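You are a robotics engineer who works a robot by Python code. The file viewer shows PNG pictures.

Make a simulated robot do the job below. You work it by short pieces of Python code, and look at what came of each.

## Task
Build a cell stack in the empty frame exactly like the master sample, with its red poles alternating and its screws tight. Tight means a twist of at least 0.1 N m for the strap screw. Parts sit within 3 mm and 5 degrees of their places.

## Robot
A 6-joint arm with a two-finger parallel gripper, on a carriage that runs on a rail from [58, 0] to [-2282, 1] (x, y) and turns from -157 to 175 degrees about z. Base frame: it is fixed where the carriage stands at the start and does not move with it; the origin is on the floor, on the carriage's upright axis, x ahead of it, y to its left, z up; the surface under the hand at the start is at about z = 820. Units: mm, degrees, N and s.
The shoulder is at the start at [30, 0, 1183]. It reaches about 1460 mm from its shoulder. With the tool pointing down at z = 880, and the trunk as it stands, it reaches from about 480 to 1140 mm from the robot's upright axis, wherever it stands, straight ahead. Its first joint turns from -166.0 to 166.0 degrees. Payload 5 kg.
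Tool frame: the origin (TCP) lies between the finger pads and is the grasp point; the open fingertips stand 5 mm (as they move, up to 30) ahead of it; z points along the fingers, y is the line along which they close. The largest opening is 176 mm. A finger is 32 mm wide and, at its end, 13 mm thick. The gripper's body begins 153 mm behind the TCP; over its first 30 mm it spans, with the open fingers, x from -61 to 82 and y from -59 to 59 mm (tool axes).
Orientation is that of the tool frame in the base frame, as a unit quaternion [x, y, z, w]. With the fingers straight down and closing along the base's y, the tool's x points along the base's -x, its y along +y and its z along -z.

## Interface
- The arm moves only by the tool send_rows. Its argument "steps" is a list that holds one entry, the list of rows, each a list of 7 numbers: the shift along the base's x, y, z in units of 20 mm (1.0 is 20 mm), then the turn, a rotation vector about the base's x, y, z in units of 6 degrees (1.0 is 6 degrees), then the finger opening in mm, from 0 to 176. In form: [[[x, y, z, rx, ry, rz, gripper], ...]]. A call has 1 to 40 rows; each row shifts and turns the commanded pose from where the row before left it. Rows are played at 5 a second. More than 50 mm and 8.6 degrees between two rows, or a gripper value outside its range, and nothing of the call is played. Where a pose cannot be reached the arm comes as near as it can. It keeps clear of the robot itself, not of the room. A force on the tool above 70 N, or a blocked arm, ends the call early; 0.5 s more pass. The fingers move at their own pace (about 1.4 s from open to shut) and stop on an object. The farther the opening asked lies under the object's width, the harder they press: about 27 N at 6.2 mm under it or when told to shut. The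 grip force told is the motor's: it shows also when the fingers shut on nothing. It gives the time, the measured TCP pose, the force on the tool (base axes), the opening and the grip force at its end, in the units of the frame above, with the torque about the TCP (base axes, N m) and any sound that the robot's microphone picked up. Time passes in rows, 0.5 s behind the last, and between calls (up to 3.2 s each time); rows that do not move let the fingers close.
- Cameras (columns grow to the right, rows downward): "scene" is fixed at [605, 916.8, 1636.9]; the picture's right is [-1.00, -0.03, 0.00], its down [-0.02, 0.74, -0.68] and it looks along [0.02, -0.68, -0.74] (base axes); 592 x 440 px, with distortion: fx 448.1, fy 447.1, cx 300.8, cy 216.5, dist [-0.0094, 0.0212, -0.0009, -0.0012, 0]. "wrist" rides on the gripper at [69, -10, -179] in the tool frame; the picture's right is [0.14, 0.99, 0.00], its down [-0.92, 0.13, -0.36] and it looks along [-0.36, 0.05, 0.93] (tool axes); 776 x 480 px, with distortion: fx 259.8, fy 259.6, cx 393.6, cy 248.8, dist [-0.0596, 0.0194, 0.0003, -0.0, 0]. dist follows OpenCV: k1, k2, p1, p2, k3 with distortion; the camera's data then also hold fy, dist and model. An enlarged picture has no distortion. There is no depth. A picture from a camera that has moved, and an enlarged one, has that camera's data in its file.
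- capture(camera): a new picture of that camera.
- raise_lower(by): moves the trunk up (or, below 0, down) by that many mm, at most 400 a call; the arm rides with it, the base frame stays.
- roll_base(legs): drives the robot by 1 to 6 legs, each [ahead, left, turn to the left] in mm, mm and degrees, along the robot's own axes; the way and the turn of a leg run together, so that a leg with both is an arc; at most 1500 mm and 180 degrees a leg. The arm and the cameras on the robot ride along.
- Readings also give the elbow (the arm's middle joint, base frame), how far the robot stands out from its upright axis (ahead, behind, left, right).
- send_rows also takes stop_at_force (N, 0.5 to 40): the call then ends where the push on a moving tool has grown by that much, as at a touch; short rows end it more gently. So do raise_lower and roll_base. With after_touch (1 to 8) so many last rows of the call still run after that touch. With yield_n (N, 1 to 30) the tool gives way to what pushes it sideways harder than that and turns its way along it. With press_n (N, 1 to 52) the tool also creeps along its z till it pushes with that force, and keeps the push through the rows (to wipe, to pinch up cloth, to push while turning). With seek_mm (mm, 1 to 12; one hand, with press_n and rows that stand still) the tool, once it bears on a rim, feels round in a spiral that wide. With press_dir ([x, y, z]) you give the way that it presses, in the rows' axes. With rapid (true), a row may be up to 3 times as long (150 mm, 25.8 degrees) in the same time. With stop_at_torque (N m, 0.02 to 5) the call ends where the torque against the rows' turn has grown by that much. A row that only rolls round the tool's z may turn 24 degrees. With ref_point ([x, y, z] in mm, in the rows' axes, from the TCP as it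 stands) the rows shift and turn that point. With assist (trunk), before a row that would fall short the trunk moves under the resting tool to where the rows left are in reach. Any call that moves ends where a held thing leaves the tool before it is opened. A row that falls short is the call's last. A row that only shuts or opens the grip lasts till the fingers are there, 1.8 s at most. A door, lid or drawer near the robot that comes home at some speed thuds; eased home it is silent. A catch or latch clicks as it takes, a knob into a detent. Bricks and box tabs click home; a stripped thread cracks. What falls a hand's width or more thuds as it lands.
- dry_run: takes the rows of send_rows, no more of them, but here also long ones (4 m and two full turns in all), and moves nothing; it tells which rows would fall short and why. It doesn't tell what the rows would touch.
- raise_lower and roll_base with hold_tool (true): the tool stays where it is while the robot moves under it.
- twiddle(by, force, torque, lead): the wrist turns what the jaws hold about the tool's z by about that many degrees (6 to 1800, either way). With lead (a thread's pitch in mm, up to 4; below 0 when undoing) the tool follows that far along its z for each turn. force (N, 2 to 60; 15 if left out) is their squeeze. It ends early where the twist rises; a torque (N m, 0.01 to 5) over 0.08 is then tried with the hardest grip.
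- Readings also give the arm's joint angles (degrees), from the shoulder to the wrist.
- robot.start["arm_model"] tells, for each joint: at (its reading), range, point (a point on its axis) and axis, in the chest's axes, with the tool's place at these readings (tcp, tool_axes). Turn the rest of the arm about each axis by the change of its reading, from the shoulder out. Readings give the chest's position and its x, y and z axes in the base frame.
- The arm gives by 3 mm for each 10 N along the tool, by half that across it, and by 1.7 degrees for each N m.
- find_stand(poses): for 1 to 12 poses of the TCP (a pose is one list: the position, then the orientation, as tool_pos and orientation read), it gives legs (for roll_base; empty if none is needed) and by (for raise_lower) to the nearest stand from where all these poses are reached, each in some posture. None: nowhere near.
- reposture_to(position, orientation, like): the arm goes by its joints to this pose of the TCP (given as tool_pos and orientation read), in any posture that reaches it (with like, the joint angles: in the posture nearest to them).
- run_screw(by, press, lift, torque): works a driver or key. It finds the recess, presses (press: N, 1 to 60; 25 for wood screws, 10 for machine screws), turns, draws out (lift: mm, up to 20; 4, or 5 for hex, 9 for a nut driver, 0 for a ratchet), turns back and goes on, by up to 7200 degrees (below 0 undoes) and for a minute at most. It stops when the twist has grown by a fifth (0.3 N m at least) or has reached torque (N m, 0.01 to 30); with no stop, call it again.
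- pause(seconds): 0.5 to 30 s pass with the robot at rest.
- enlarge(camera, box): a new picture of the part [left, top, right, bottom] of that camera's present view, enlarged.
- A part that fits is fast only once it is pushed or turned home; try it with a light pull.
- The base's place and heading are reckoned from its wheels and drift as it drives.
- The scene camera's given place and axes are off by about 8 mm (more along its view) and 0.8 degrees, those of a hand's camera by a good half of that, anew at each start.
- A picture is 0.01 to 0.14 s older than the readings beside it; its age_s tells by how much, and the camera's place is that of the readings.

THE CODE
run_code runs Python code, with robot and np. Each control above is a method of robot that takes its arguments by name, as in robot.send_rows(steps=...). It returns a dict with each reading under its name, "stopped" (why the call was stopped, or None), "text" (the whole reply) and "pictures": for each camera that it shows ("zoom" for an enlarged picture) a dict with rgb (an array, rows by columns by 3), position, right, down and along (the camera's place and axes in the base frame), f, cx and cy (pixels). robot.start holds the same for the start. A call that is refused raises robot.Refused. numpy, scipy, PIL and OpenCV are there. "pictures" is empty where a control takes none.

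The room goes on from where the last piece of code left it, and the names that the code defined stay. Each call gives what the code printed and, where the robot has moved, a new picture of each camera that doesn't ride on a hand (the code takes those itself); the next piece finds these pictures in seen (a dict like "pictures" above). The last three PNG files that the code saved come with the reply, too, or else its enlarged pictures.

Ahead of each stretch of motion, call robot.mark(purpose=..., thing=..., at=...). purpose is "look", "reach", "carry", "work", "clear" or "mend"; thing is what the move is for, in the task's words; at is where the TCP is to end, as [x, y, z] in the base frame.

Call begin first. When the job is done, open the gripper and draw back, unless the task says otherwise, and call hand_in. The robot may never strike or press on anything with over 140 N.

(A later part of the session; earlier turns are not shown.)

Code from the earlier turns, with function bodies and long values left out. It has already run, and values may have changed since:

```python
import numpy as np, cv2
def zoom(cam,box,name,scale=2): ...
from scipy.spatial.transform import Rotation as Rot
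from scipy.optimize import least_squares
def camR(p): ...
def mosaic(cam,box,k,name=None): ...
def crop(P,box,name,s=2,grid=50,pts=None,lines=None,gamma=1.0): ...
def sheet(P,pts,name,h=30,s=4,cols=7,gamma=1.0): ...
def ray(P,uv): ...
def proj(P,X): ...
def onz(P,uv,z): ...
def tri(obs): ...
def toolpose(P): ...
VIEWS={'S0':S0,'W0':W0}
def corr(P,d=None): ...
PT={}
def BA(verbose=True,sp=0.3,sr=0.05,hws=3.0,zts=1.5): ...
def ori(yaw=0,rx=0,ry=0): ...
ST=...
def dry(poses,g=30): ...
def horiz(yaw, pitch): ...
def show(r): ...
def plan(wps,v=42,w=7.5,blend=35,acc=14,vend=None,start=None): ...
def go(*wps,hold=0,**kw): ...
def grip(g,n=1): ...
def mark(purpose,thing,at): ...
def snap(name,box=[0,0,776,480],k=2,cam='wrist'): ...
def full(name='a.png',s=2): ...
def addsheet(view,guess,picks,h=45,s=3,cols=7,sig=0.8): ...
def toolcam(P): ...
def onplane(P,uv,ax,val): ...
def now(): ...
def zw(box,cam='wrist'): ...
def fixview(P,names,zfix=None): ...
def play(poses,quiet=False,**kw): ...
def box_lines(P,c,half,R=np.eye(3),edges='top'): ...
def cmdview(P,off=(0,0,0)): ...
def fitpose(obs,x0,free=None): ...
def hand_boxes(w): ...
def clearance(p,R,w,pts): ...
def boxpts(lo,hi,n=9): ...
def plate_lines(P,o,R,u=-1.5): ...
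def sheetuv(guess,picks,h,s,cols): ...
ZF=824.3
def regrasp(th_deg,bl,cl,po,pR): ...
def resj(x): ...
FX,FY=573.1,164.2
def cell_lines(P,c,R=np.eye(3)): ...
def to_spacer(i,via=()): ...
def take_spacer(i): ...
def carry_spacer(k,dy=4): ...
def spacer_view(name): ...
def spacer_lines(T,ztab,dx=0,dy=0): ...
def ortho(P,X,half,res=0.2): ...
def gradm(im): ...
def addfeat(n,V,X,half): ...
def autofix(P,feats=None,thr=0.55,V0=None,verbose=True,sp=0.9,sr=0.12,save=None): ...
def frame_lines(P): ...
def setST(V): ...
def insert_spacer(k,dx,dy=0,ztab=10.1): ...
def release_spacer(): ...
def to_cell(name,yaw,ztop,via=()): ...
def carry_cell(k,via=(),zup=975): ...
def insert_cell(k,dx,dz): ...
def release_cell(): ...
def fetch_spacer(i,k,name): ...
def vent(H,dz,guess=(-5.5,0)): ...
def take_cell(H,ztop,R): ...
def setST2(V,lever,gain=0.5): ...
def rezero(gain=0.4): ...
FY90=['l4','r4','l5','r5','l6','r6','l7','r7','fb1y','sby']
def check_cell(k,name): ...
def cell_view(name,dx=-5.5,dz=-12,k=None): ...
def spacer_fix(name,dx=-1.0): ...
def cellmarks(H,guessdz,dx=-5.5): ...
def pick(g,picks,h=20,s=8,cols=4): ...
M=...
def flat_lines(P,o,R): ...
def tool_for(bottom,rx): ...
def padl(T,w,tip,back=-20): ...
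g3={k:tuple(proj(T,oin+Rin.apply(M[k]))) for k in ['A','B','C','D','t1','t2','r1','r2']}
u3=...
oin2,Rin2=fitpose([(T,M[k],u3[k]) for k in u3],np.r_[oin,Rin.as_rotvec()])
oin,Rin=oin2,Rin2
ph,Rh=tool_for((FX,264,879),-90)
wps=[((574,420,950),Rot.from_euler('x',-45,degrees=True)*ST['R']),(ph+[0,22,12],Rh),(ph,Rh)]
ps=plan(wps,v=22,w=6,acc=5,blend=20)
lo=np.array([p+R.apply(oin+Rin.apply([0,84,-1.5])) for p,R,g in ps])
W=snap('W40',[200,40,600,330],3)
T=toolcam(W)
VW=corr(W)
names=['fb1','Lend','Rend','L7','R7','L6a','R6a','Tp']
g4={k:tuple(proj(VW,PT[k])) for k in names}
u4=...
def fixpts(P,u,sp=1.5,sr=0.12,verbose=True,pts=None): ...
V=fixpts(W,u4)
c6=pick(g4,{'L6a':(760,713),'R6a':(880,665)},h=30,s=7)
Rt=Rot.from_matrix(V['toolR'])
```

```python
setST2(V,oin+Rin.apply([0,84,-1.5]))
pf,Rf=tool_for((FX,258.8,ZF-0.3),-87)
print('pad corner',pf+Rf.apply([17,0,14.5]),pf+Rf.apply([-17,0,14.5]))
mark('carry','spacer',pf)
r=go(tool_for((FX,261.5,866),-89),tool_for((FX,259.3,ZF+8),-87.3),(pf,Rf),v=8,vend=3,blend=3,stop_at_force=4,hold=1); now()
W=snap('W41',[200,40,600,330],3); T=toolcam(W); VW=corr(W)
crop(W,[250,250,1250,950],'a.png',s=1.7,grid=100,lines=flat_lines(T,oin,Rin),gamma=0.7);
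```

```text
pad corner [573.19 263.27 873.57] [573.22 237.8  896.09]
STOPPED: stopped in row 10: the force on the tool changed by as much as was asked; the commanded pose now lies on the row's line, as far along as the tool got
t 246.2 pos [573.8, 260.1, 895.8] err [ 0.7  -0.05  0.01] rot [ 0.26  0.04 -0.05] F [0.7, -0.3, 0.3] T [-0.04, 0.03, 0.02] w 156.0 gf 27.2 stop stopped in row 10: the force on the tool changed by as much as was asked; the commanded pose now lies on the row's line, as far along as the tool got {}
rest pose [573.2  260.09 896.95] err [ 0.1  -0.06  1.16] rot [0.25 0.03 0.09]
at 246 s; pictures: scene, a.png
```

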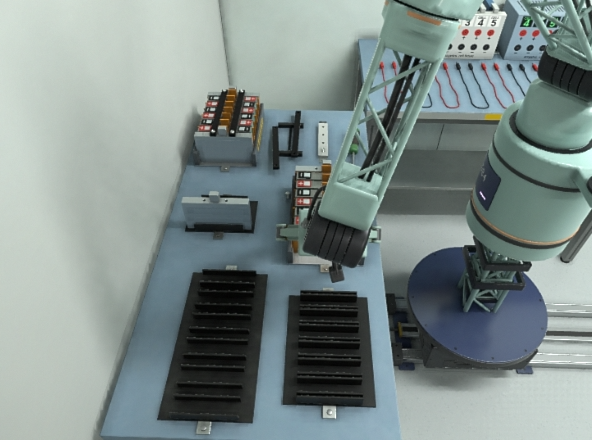

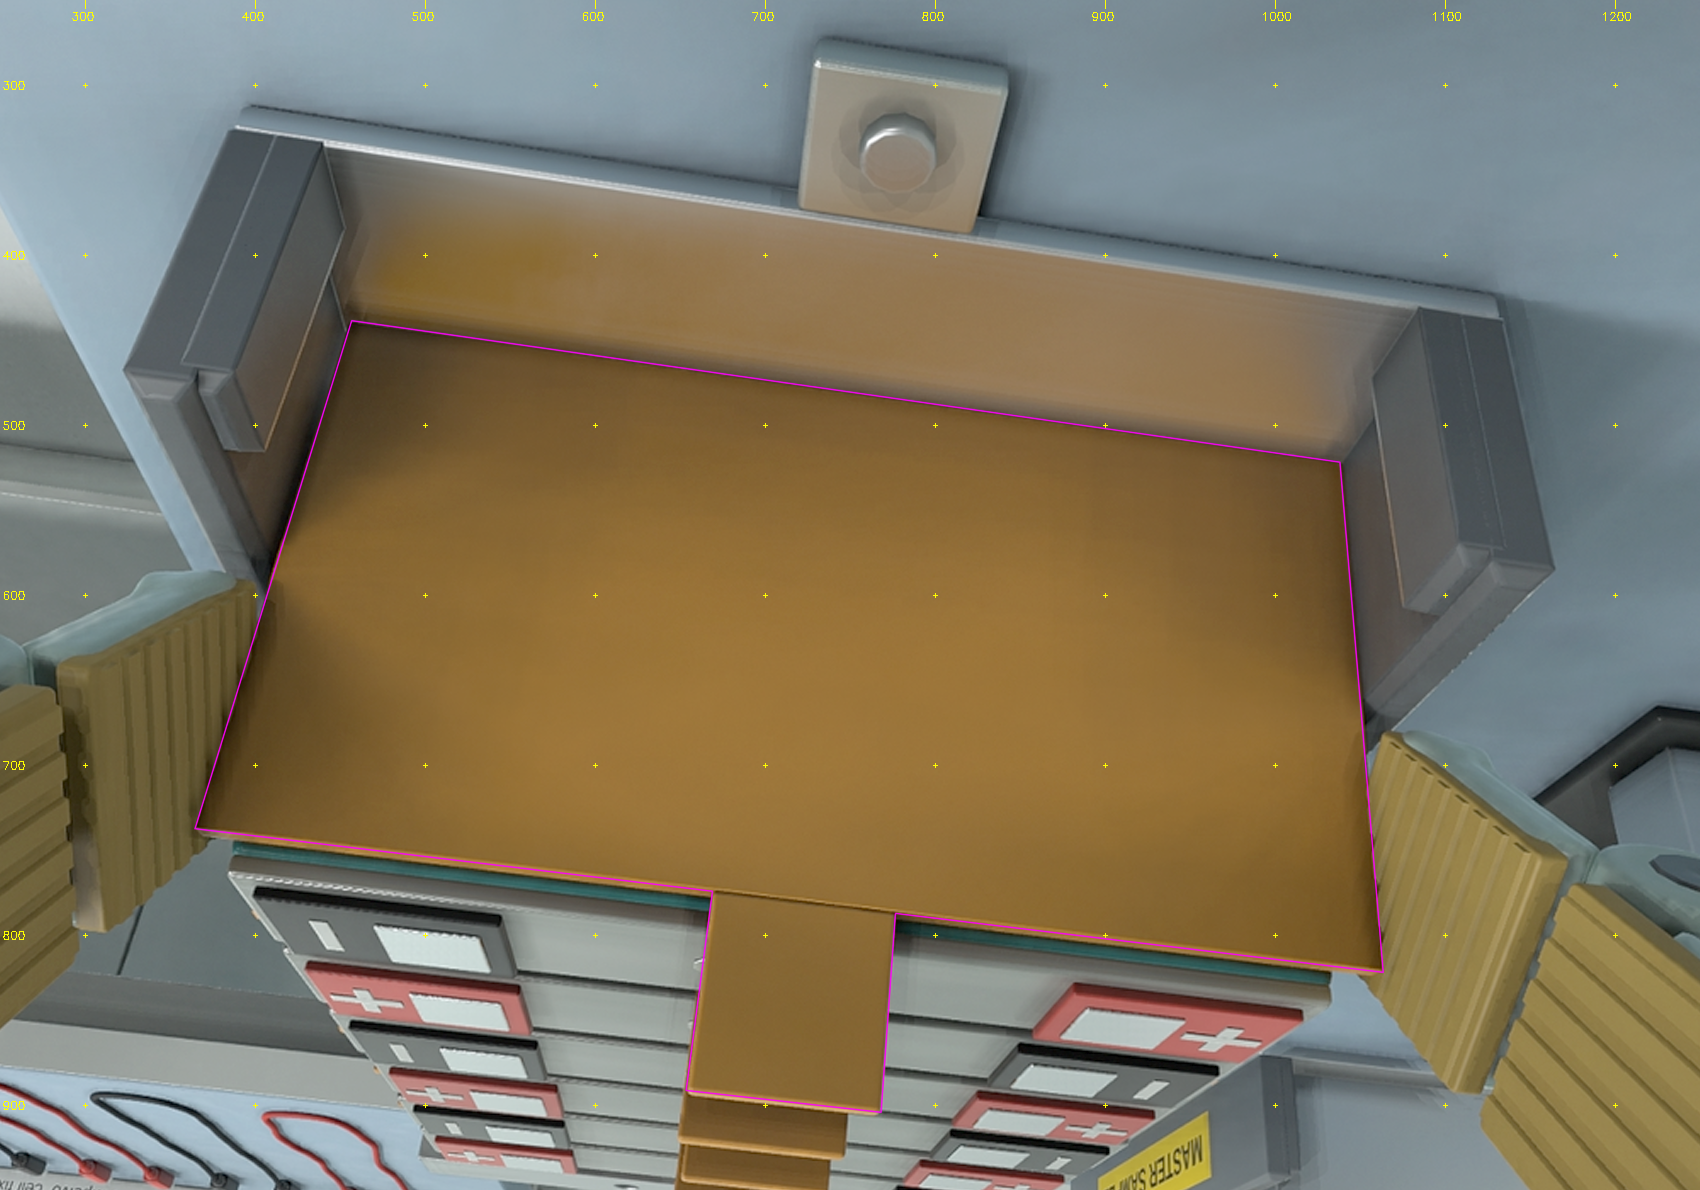

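```python
print(pf,ST['p'])
names=['Lend','Rend','L7','R7']
g4={k:tuple(proj(VW,PT[k])) for k in names}
sheet(W,g4,'a.png',h=30,s=7,cols=4,gamma=0.6)
```

```text
[573.1  260.14 895.7 ] [573.1  260.15 895.79]
at 246 s; pictures: a.png
```

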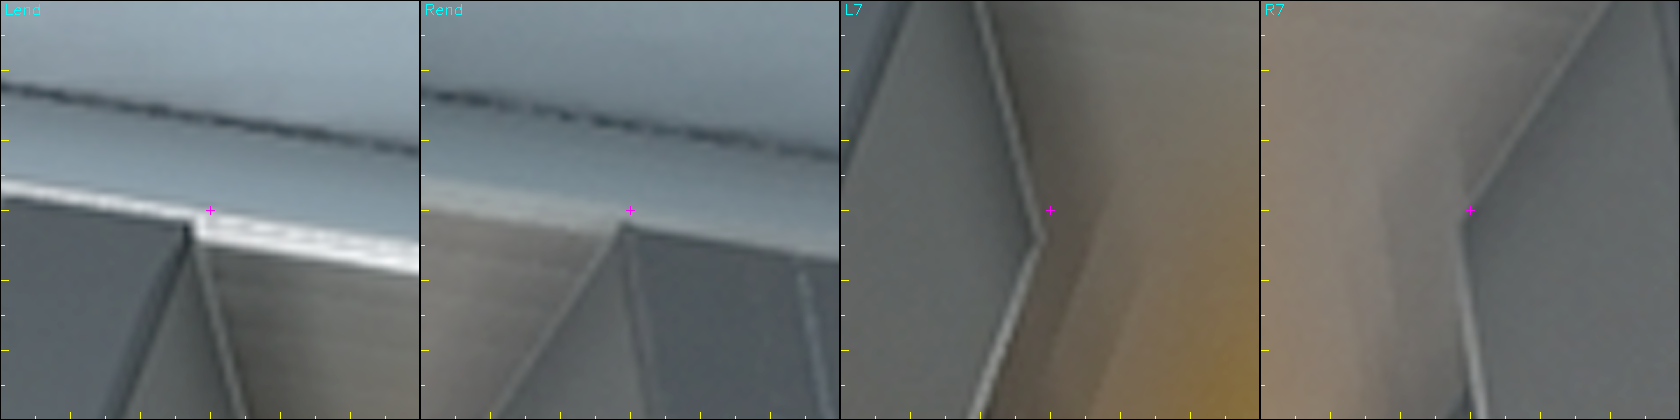

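```python
mark('clear','spacer',ST['p']+[0,30,50]); grip(167,1)
p=ST['p']; zt=ST['R'].apply([0,0,1])
e2=(PT['e2a']+PT['e2b'])/2; print(e2)
pk=np.array([e2[0],e2[1]+7.5,945.5])
mark('reach','end plate',pk)
wps=[(p-zt*55,None,167),((690,280,990),ori(-90,-10),100),((pk[0],pk[1]+5,995),ori(-90),36),((pk[0],pk[1],978),)]
ps=plan(wps,blend=25)
obst=np.vstack([boxpts((495,50,869),(651,230,937),15),boxpts((755,170,820),(911,195,937))])
print(len(ps),np.min([clearance(p,R,g,obst) for p,R,g in ps[3:]],0))
play(ps+[ps[-1]]); now()
W=snap('W42',[200,140,600,330],3); VW=corr(W); T=toolcam(W)
crop(W,[0,0,W['rgb'].shape[1],W['rgb'].shape[0]],'a.png',s=1.2,grid=100,pts=proj(VW,[PT['e2a'],PT['e2b']]),lines=box_lines(VW,(e2[0],e2[1],912.8),(78,10,0))+box_lines(VW,(e2[0],e2[1],936.1),(11,7,0)),gamma=0.8)
S=mosaic('scene',[280,150,380,280],6); crop(S,[0,0,S['rgb'].shape[1],S['rgb'].shape[0]],'b.png',s=1,grid=0);
```

```text
t 246.8 pos [573.8, 260.0, 895.8] err [ 0.7  -0.15  0.01] rot [ 0.26  0.04 -0.05] F [0.7, -0.6, -0.7] T [-0.02, 0.0, 0.03] w 167.0 gf 0.3 stop None {}
[833.29 182.27 912.73]
13 [ 12.   51.  120.  194.  223.  195.1]
t 250.0 pos [833.7, 190.7, 976.9] err [ 0.41  0.93 -1.1 ] rot [ 0.24 -0.24  0.16] F [-0.5, -0.4, -0.4] T [-0.02, 0.02, -0.03] w 35.7 gf 0.1 stop None {}
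rest pose [833.35 188.5  979.15] err [ 0.06 -1.26  1.15] rot [ 0.17 -0.07  0.2 ]
at 250 s; pictures: scene, a.png, b.png
```

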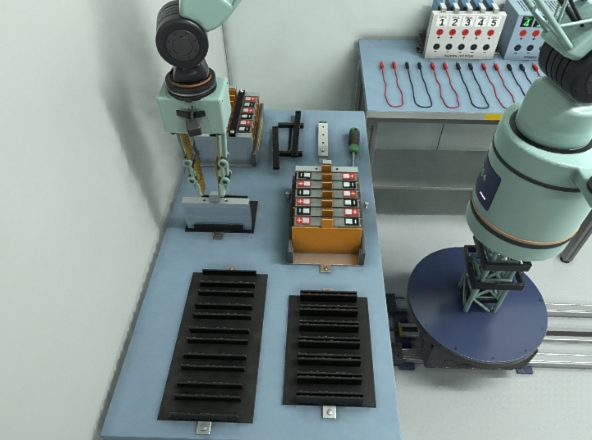

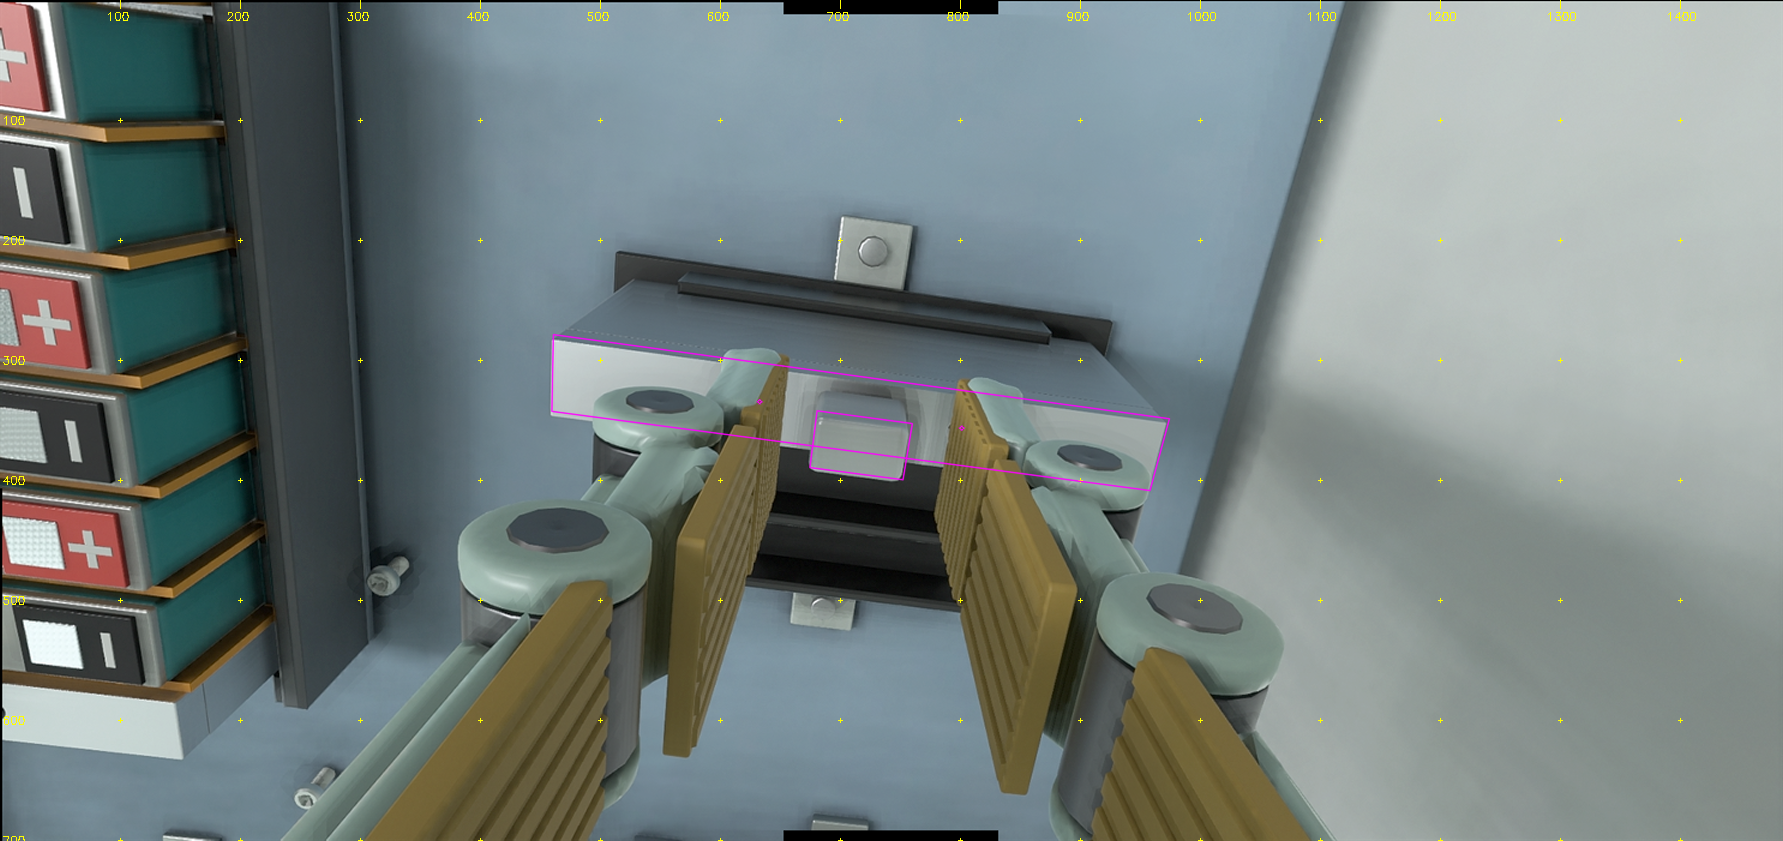

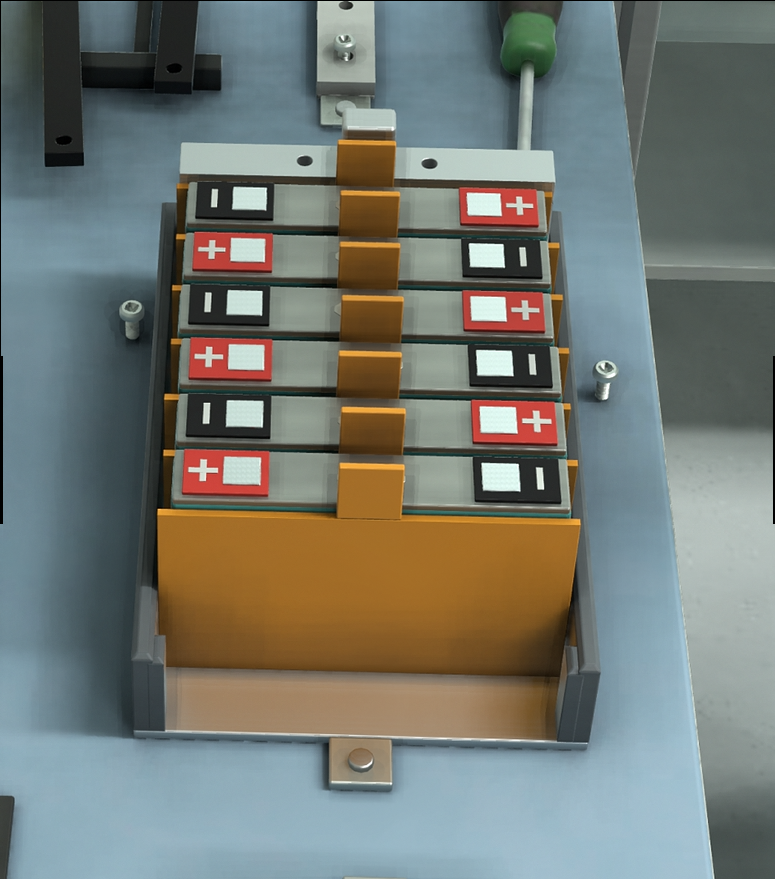

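```python
go(((pk[0],pk[1]+0.3,944.8),None,34),v=22,vend=7)
grip(10,2); now()
W=snap('W43',[200,140,600,330],3); T43=toolcam(W)
mark('carry','end plate',(FX,267.6+7.5,946.3))
p=ST['p']
wps=[((p[0],p[1],1004),),((790,285,1004),),((FX+20,281,1004),),((FX,281,1000),)]
ps=plan(wps,v=26,acc=5,blend=18)
print([q[0].round(0).tolist() for q in ps])
r=play(ps+[ps[-1]]*2); now()
W=snap('W44',[220,40,580,330],3); T=toolcam(W); V=autofix(W,feats=FY90,thr=0.65,sr=0.08)
crop(W,[0,0,W['rgb'].shape[1],W['rgb'].shape[0]],'a.png',s=1.3,grid=100,lines=box_lines(T,(-7.5,0,33+44.6),(10,78,44.6),edges='all')+frame_lines(V),gamma=0.8);
```

```text
t 251.0 pos [834.1, 191.6, 945.5] err [0.81 1.53 0.7 ] rot [ 0.08 -0.08  0.16] F [-0.8, 0.2, -0.4] T [-0.01, 0.0, 0.01] w 33.6 gf 0.2 stop None {}
t 252.0 pos [834.2, 191.6, 945.8] err [0.91 1.53 1.  ] rot [ 0.16 -0.16  0.16] F [0.4, -0.5, 0.7] T [0.02, -0.06, 0.02] w 22.1 gf 26.9 stop None {}
rest pose [833.11 191.94 945.69] err [-0.19  1.88  0.89] rot [ 0.22 -0.07  0.16]
[[833.0, 190.0, 948.0], [833.0, 190.0, 956.0], [833.0, 190.0, 968.0], [833.0, 190.0, 986.0], [830.0, 196.0, 1001.0], [821.0, 217.0, 1004.0], [810.0, 240.0, 1004.0], [800.0, 263.0, 1004.0], [786.0, 281.0, 1004.0], [763.0, 284.0, 1004.0], [738.0, 284.0, 1004.0], [712.0, 283.0, 1004.0], [687.0, 283.0, 1004.0], [662.0, 282.0, 1004.0], [636.0, 282.0, 1004.0], [614.0, 281.0, 1004.0], [596.0, 281.0, 1004.0], [584.0, 281.0, 1002.0], [576.0, 281.0, 1001.0], [573.0, 281.0, 1000.0]]
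t 256.5 pos [573.0, 279.3, 1000.2] err [-0.1 -1.7  0.2] rot [0.16 0.   0.16] F [0.1, -0.7, -7.1] T [0.05, -0.01, 0.0] w 22.1 gf 26.4 stop None {}
rest pose [ 572.73  279.16 1000.33] err [-0.37 -1.84  0.33] rot [0.25 0.04 0.28]
  l4 no 0.08
  r4 no 0.48
  l5 no 0.27
  r5 no 0.21
  l6 no 0.17
  r6 no 0.38
  r7 no 0.53
  fb1y shift [-0.43  0.12] score 0.87 res [ 0.04 -0.32]
  sby shift [-0.47  0.31] score 0.79 res [-0.08  0.02]
  l7 shift [-0.23  0.95] score 0.73 res [0.02 0.31]
true [ 573.22  278.71 1001.23] err [ 0.12 -2.29  1.23] rot [0.28 0.04 0.35]
at 257 s; pictures: scene, a.png
```

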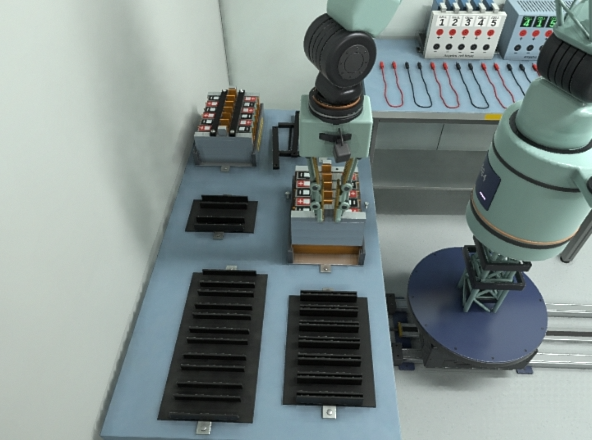

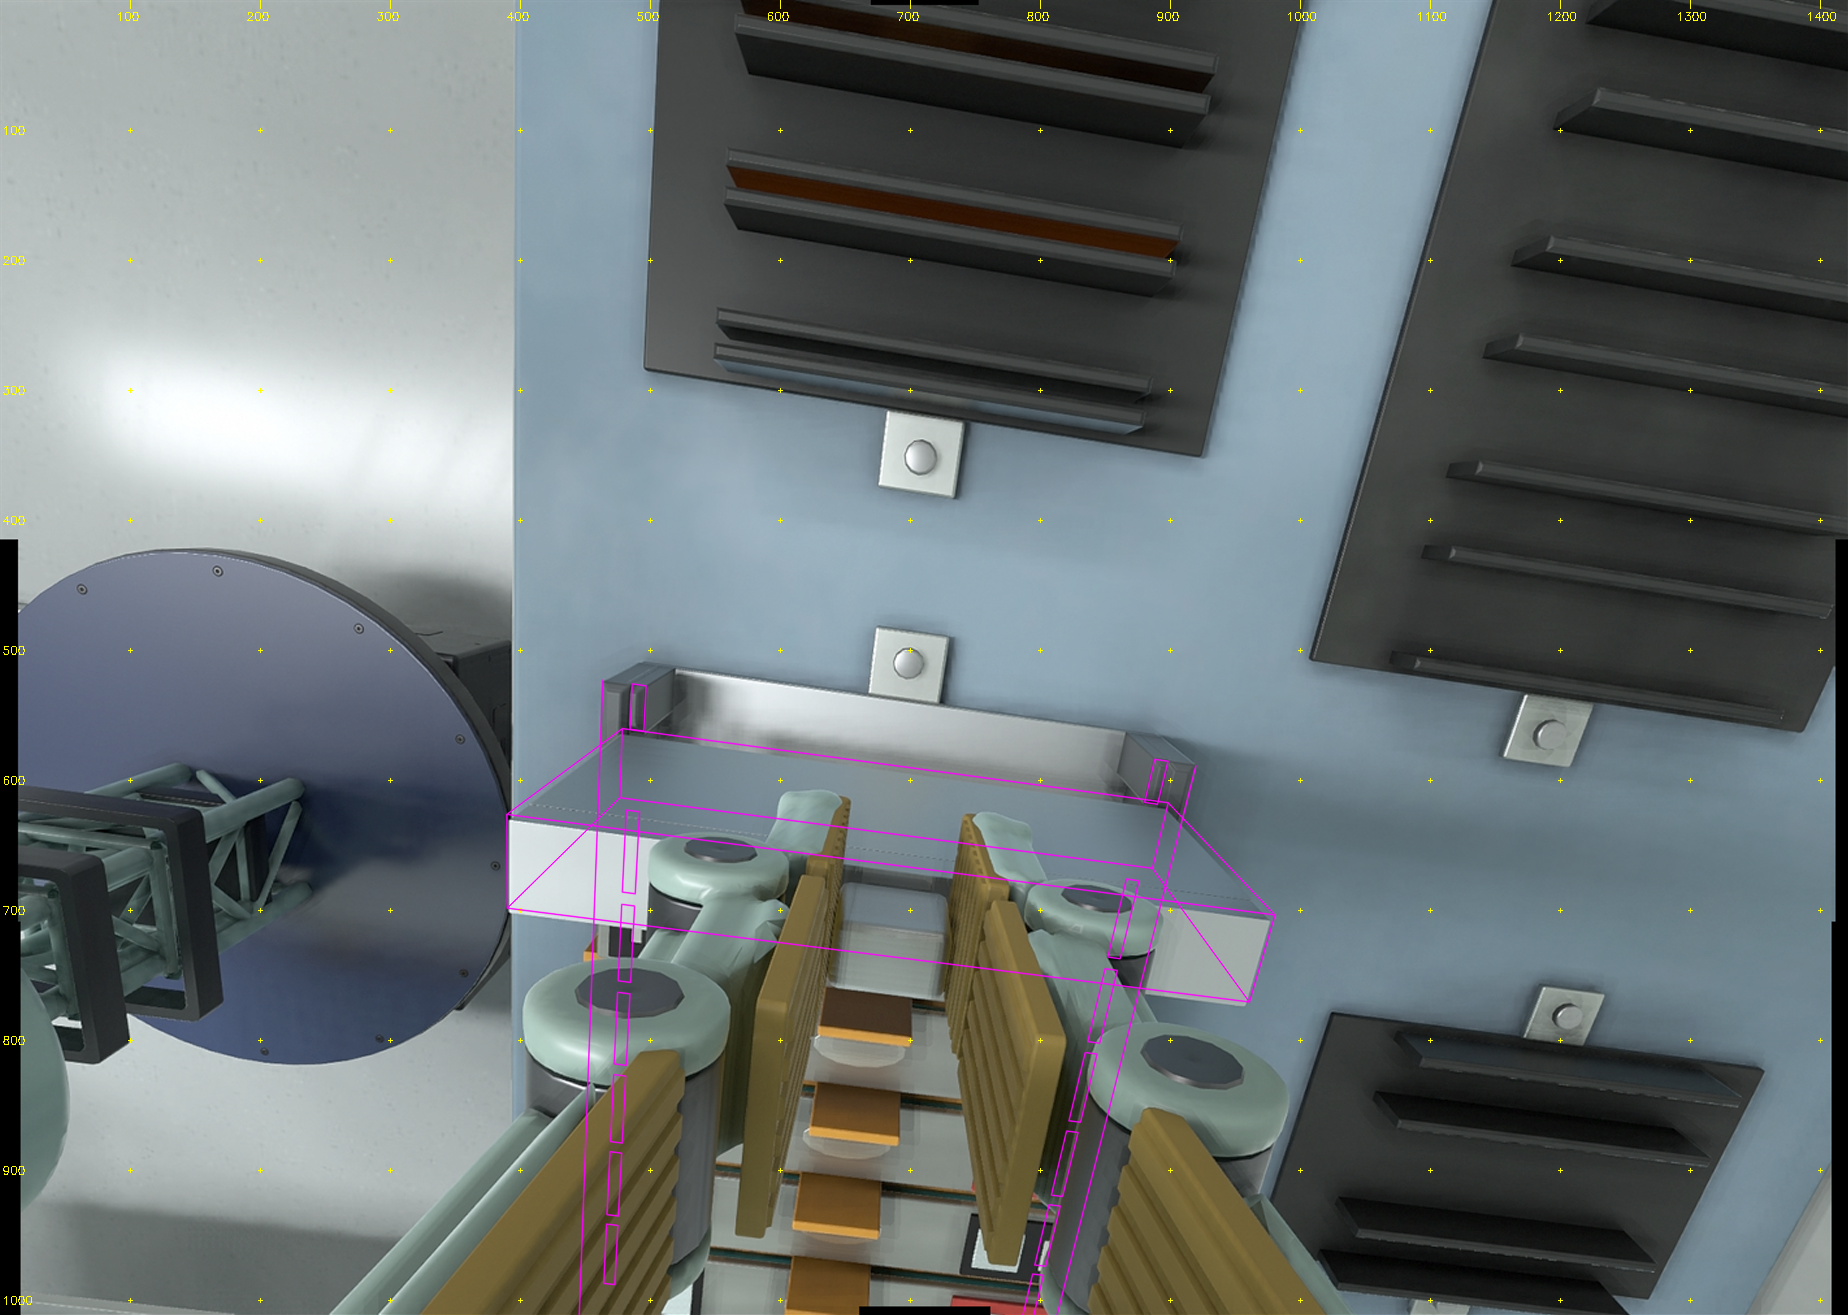

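```python
ME={'tl+':(10,-78,0),'tl-':(-10,-78,0),'tr+':(10,78,0),'tr-':(-10,78,0),'bl':(10,-78,89.2),'br':(10,78,89.2)}
g5={k:tuple(proj(T,np.array([-7.5,0,33])+m)) for k,m in ME.items()}
g5['Lend']=tuple(proj(V,PT['Lend'])); g5['Rend']=tuple(proj(V,PT['Rend'])); g5['Tp']=tuple(proj(V,PT['Tp'])); g5['fb1']=tuple(proj(V,PT['fb1']))
sheet(W,g5,'a.png',h=20,s=8,cols=5,gamma=0.7)
```

```text
at 257 s; pictures: a.png
```

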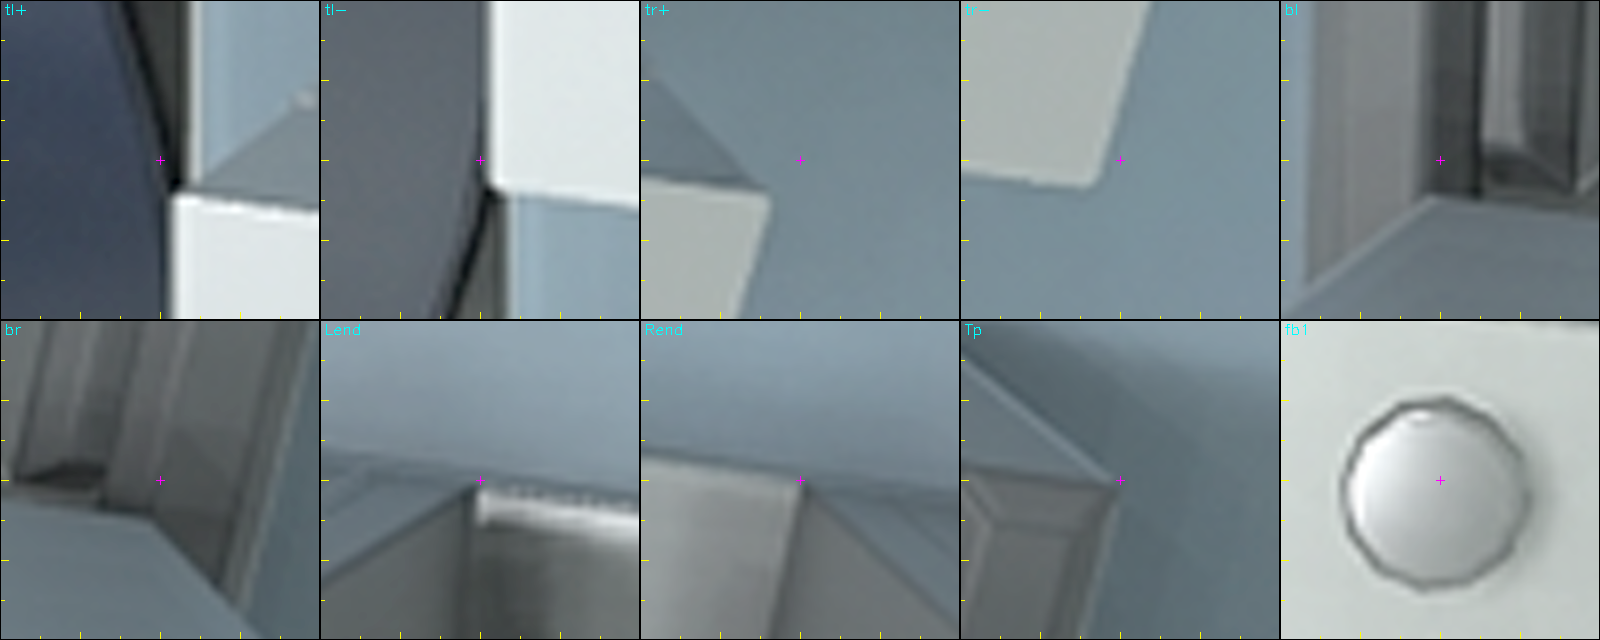

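```python
u5=pick(g5,{'tl+':(171,191),'tl-':(489,188),'tr+':(772,197),'tr-':(1097,191),'bl':(1426,194),'br':(150,519)},cols=5)
oe,Re=fitpose([(T,ME[k],u5[k]) for k in u5],[-7.5,0,33,0,0,0]); print(oe,Re.as_rotvec(degrees=True))
u6=pick(g5,{'Lend':(478,486),'Rend':(802,484),'Tp':(1122,486),'fb1':(1435,492)},cols=5)
V2=fixpts(W,u6,sr=0.08)
for VV in (V,V2):
    Rt=Rot.from_matrix(VV['toolR']); print('top',VV['tool']+Rt.apply(oe),'bottom',VV['tool']+Rt.apply(oe+Re.apply([0,0,89.2])),(Rt*Re*ori(-90).inv()).as_rotvec(degrees=True))
```

```text
res [-0.3  0.1 -0.4  0.1  0.6 -0.1  0.1  0.1  1.4 -0.2 -1.4 -0.2]
[-8.99  0.03 33.8 ] [ 0.18 -0.27  0.18]
res [-0.2  0.3 -0.1  0.2 -0.   0.1  0.4 -0.6]
true [ 573.22  279.1  1000.64] err [ 0.12 -1.9   0.64] rot [0.25 0.03 0.28]
top [573.28 269.89 967.39] bottom [572.94 269.91 878.19] [0.02 0.22 0.17]
top [573.27 270.26 966.8 ] bottom [572.94 270.23 877.6 ] [-0.02  0.21  0.09]
at 257 s; pictures: none, as the robot has not moved
```

```python
p=ST['p'].copy(); b0=np.array([573.05,270.1,877.9])
def tb(y,z): return p+np.array([FX,y,z])-b0
mark('carry','end plate',tb(267.5,ZF))
r=go((tb(267.8,871),),(tb(267.7,850),),(tb(267.5,ZF-1.0),),v=8,vend=3,blend=3,stop_at_force=10,hold=1); now(); print('bottom cmd',b0+ST['p']-p)
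W=snap('W45',[220,40,580,330],3); T=toolcam(W); V=autofix(W,feats=FY90,thr=0.65,sr=0.08)
Rt=Rot.from_matrix(V['toolR']); print('top',V['tool']+Rt.apply(oe),'bottom',V['tool']+Rt.apply(oe+Re.apply([0,0,89.2])))
crop(W,[300,400,1100,950],'a.png',s=2.2,grid=100,lines=box_lines(T,oe+Re.apply([0,0,44.6]),(10,78,44.6),Re.as_matrix(),edges='all')[:8],gamma=0.8);
```

```text
t 259.2 pos [572.9, 278.3, 946.7] err [-0.25 -0.1   1.3 ] rot [0.   0.   0.16] F [0.2, 0.6, -5.5] T [0.07, 0.01, 0.04] w 22.1 gf 26.3 stop None {}
rest pose [571.99 279.07 947.15] err [-1.16  0.67  1.75] rot [0.06 0.06 0.15]
bottom cmd [573.1 267.5 823.3]
  l4 no 0.15
  r4 no 0.37
  l5 no 0.19
  r5 no 0.24
  l6 no -0.05
  r6 no 0.08
  r7 no 0.49
  fb1y shift [-0.9   1.95] score 0.86 res [-0.01 -0.27]
  sby shift [-0.85  2.16] score 0.8 res [-0.03  0.07]
  l7 shift [-0.67  2.59] score 0.73 res [0.02 0.21]
true [572.89 276.91 947.8 ] err [-0.26 -1.49  2.4 ] rot [0.08 0.06 0.21]
top [572.92 267.97 913.99] bottom [572.54 267.67 824.79]
at 259 s; pictures: scene, a.png
```

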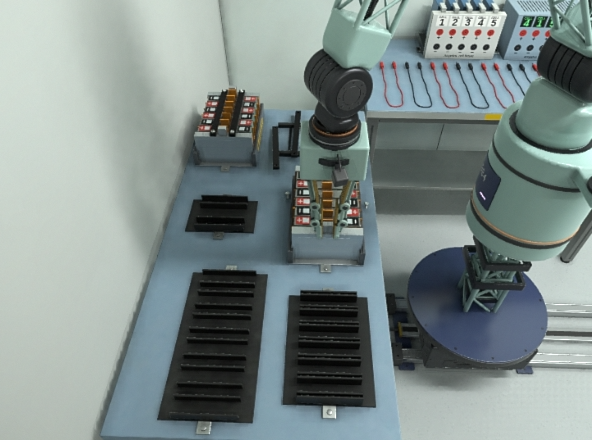

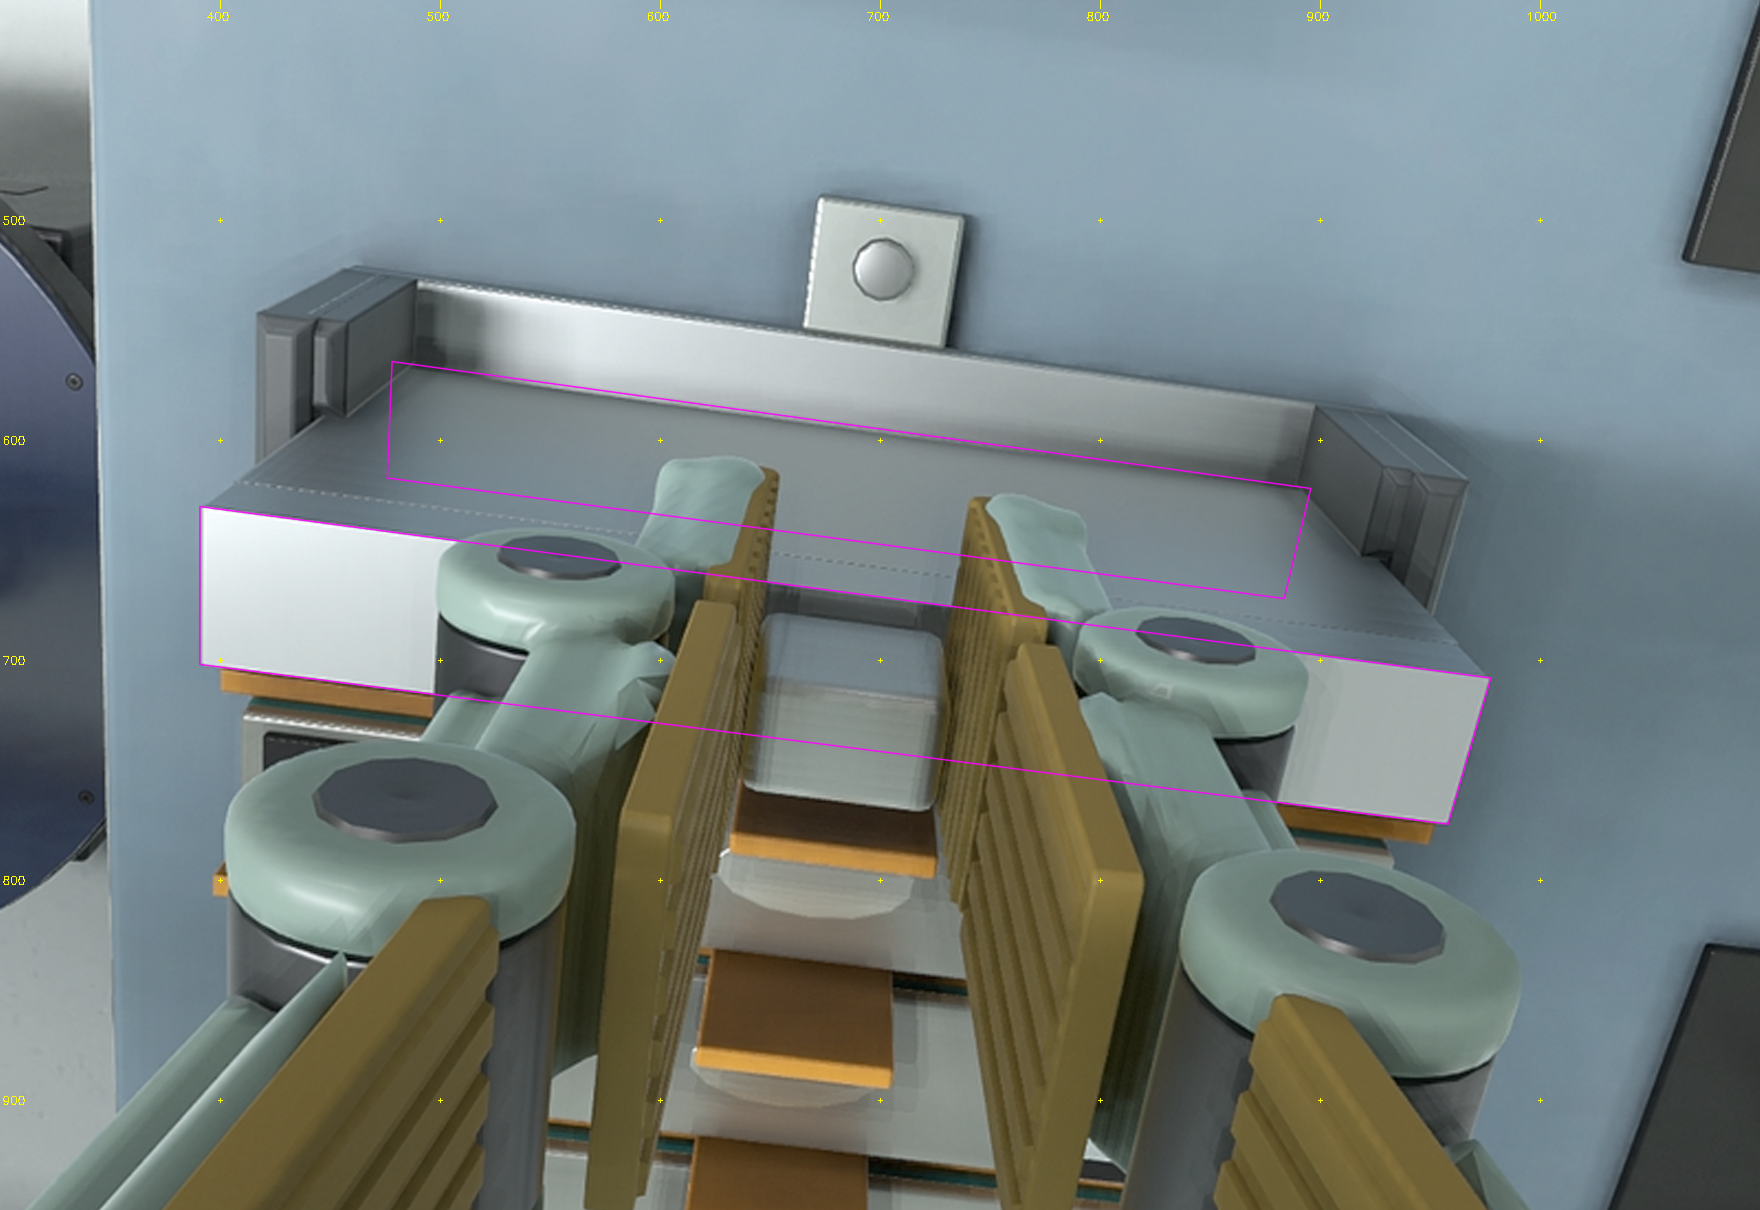

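```python
P3=VIEWS['W3']; V3=corr(P3); print(P3['rgb'].shape,P3['tcp'])
U=proj(V3,[PT[k] for k in('s1a','s1b','s2a','s2b','m1','m2','m3','m4','dtip','dhole')]); print(U.round())
l,t=U.min(0)-80; r_,b=U.max(0)+80
crop(P3,[l,t,r_,b],'a.png',s=min(1800/(r_-l),1300/(b-t)),grid=100,gamma=0.6);
```

```text
(1711, 2135, 3) [ 577.6 -114.8  896.2]
[[1290. 1609.]
 [1501.  907.]
 [1577. 1414.]
 [1873.  603.]
 [2390. 2000.]
 [2162. 1980.]
 [3261. 1141.]
 [2926. 1095.]
 [ 761.  364.]
 [ 643. 1267.]]
at 259 s; pictures: a.png
```

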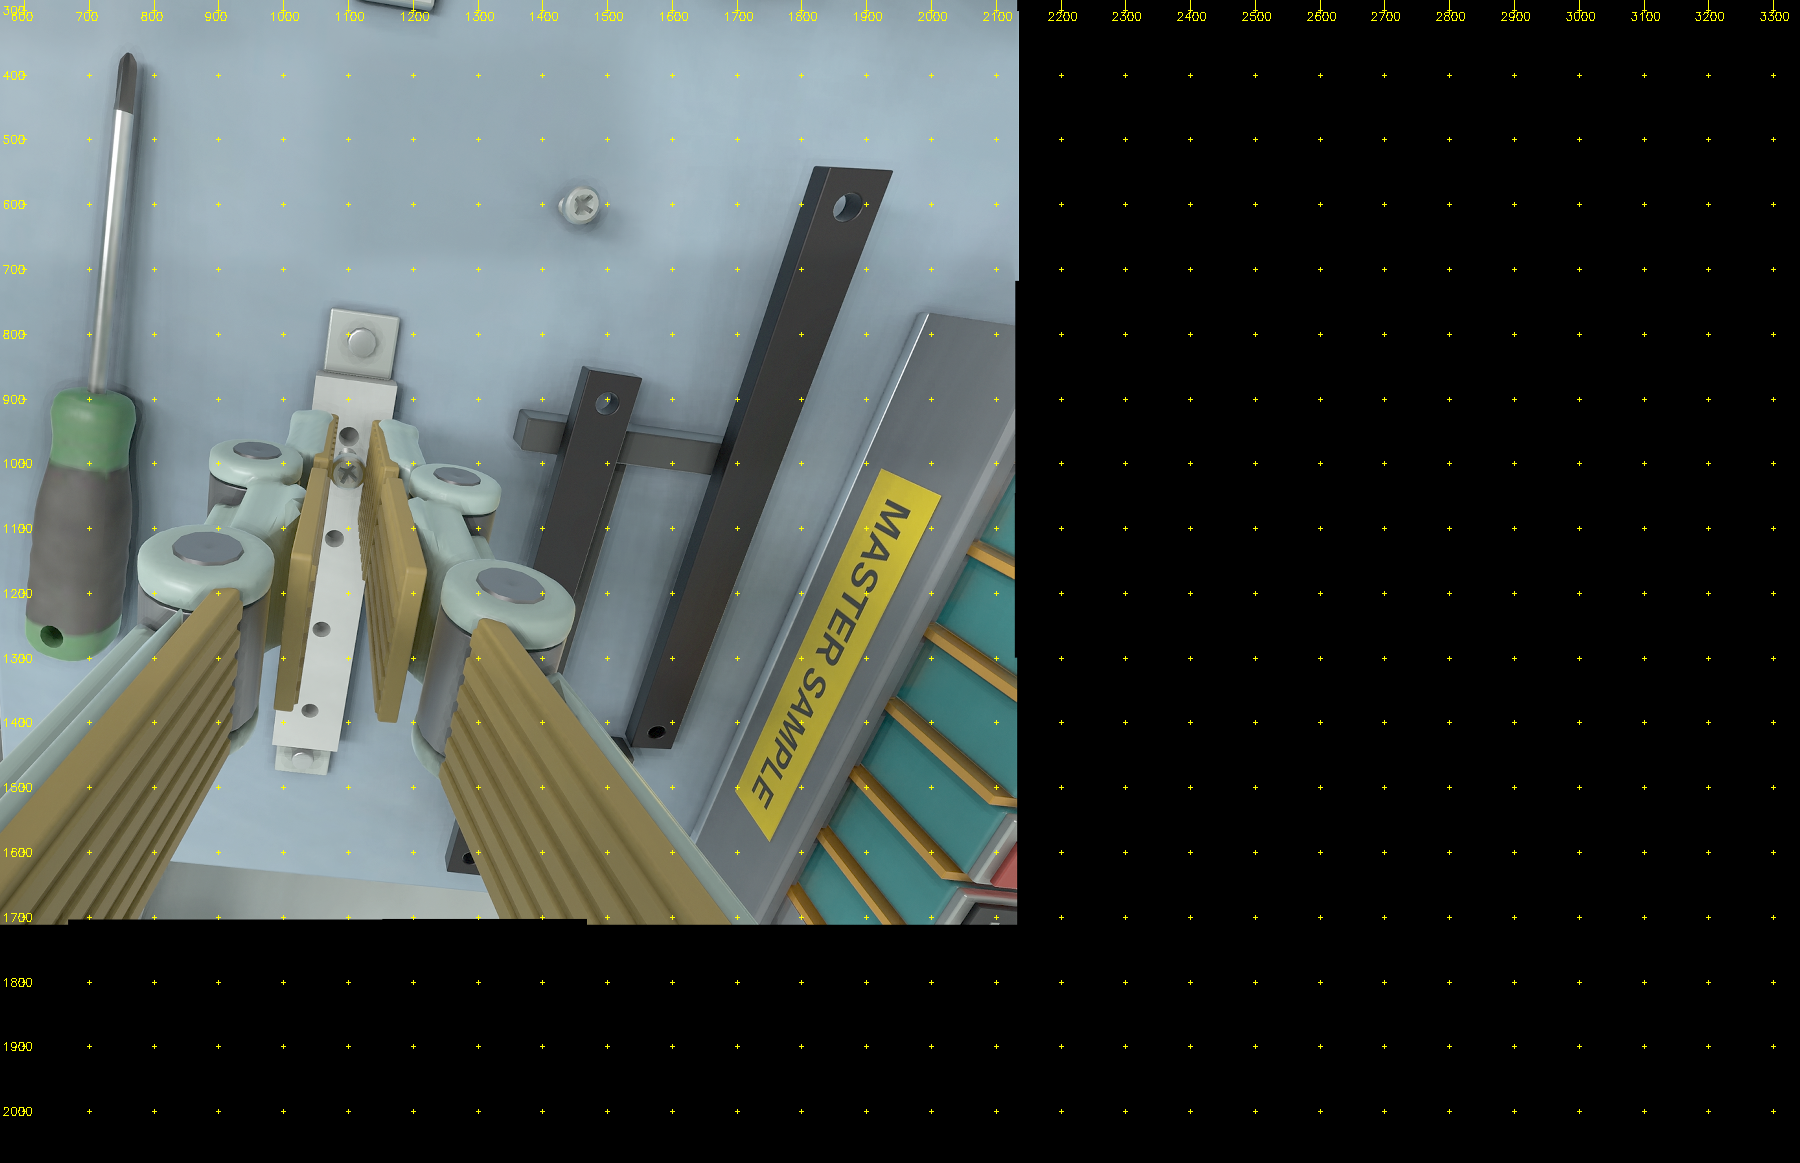

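```python
mark('clear','end plate',ST['p']+[0,0,40]); grip(30,1)
ST['p']=V['tool']+[0,0.5,-1.0]
s1=(PT['s1a']+PT['s1b'])/2; d=PT['s1b']-PT['s1a']; yw=-np.degrees(np.arctan2(d[0],d[1])); Rs1=ori(-90+yw)
mark('reach','strap',(s1[0],s1[1],864))
p=ST['p']
wps=[((p[0],p[1],995),None,30),((630,0,990),Rs1),((s1[0],s1[1],935),),((s1[0],s1[1],893),)]
ps=plan(wps,blend=25); print([q[0].round(0).tolist() for q in ps])
play(ps+[ps[-1]]); now()
W=snap('W46',[280,20,520,400],3); VW=corr(W); T=toolcam(W)
def strap_lines(P,a,b,w=16):
    a=np.array(a,float);b=np.array(b,float); e=(b-a)/np.linalg.norm(b-a); n=np.cross(e,[0,0,1]) if abs(e[2])<0.5 else None; n/=np.linalg.norm(n)
    U=proj(P,[a-e*10-n*w/2,a-e*10+n*w/2,b+e*10+n*w/2,b+e*10-n*w/2]); L=[(U[i],U[(i+1)%4]) for i in range(4)]
    for c in(a,b): L+=circ(P,c,3.5,e,n)
    return L
def circ(P,c,r,e=(0,1,0),n=(1,0,0)):
    t=np.linspace(0,2*np.pi,25); U=proj(P,np.array(c)+r*np.outer(np.cos(t),e)+r*np.outer(np.sin(t),n)); return [(U[i],U[i+1]) for i in range(24)]
crop(W,[0,0,W['rgb'].shape[1],W['rgb'].shape[0]],'a.png',s=1,grid=100,lines=strap_lines(VW,PT['s1a'],PT['s1b'])+strap_lines(VW,PT['s2a'],PT['s2b']),gamma=0.6);
```

```text
t 260.2 pos [573.7, 278.5, 945.1] err [ 0.55  0.1  -0.3 ] rot [-0.16 -0.    0.08] F [0.0, -0.4, -0.1] T [0.01, 0.01, 0.03] w 29.6 gf 0.1 stop None {}
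[[573.0, 277.0, 955.0], [573.0, 277.0, 976.0], [576.0, 260.0, 994.0], [584.0, 221.0, 994.0], [593.0, 181.0, 993.0], [601.0, 142.0, 993.0], [609.0, 102.0, 992.0], [617.0, 62.0, 991.0], [625.0, 22.0, 990.0], [632.0, -17.0, 985.0], [638.0, -55.0, 974.0], [644.0, -94.0, 963.0], [650.0, -133.0, 952.0], [656.0, -171.0, 941.0], [659.0, -192.0, 922.0], [659.0, -193.0, 901.0], [659.0, -193.0, 893.0]]
t 264.1 pos [659.0, -192.6, 892.3] err [ 0.07  0.69 -0.7 ] rot [0.   0.   0.05] F [0.7, -0.4, 1.0] T [0.02, 0.01, 0.01] w 29.6 gf 0.1 stop None {}
rest pose [ 660.49 -192.87  893.09] err [1.56 0.42 0.09] rot [ 0.13 -0.01  0.17]
at 264 s; pictures: scene, a.png
```

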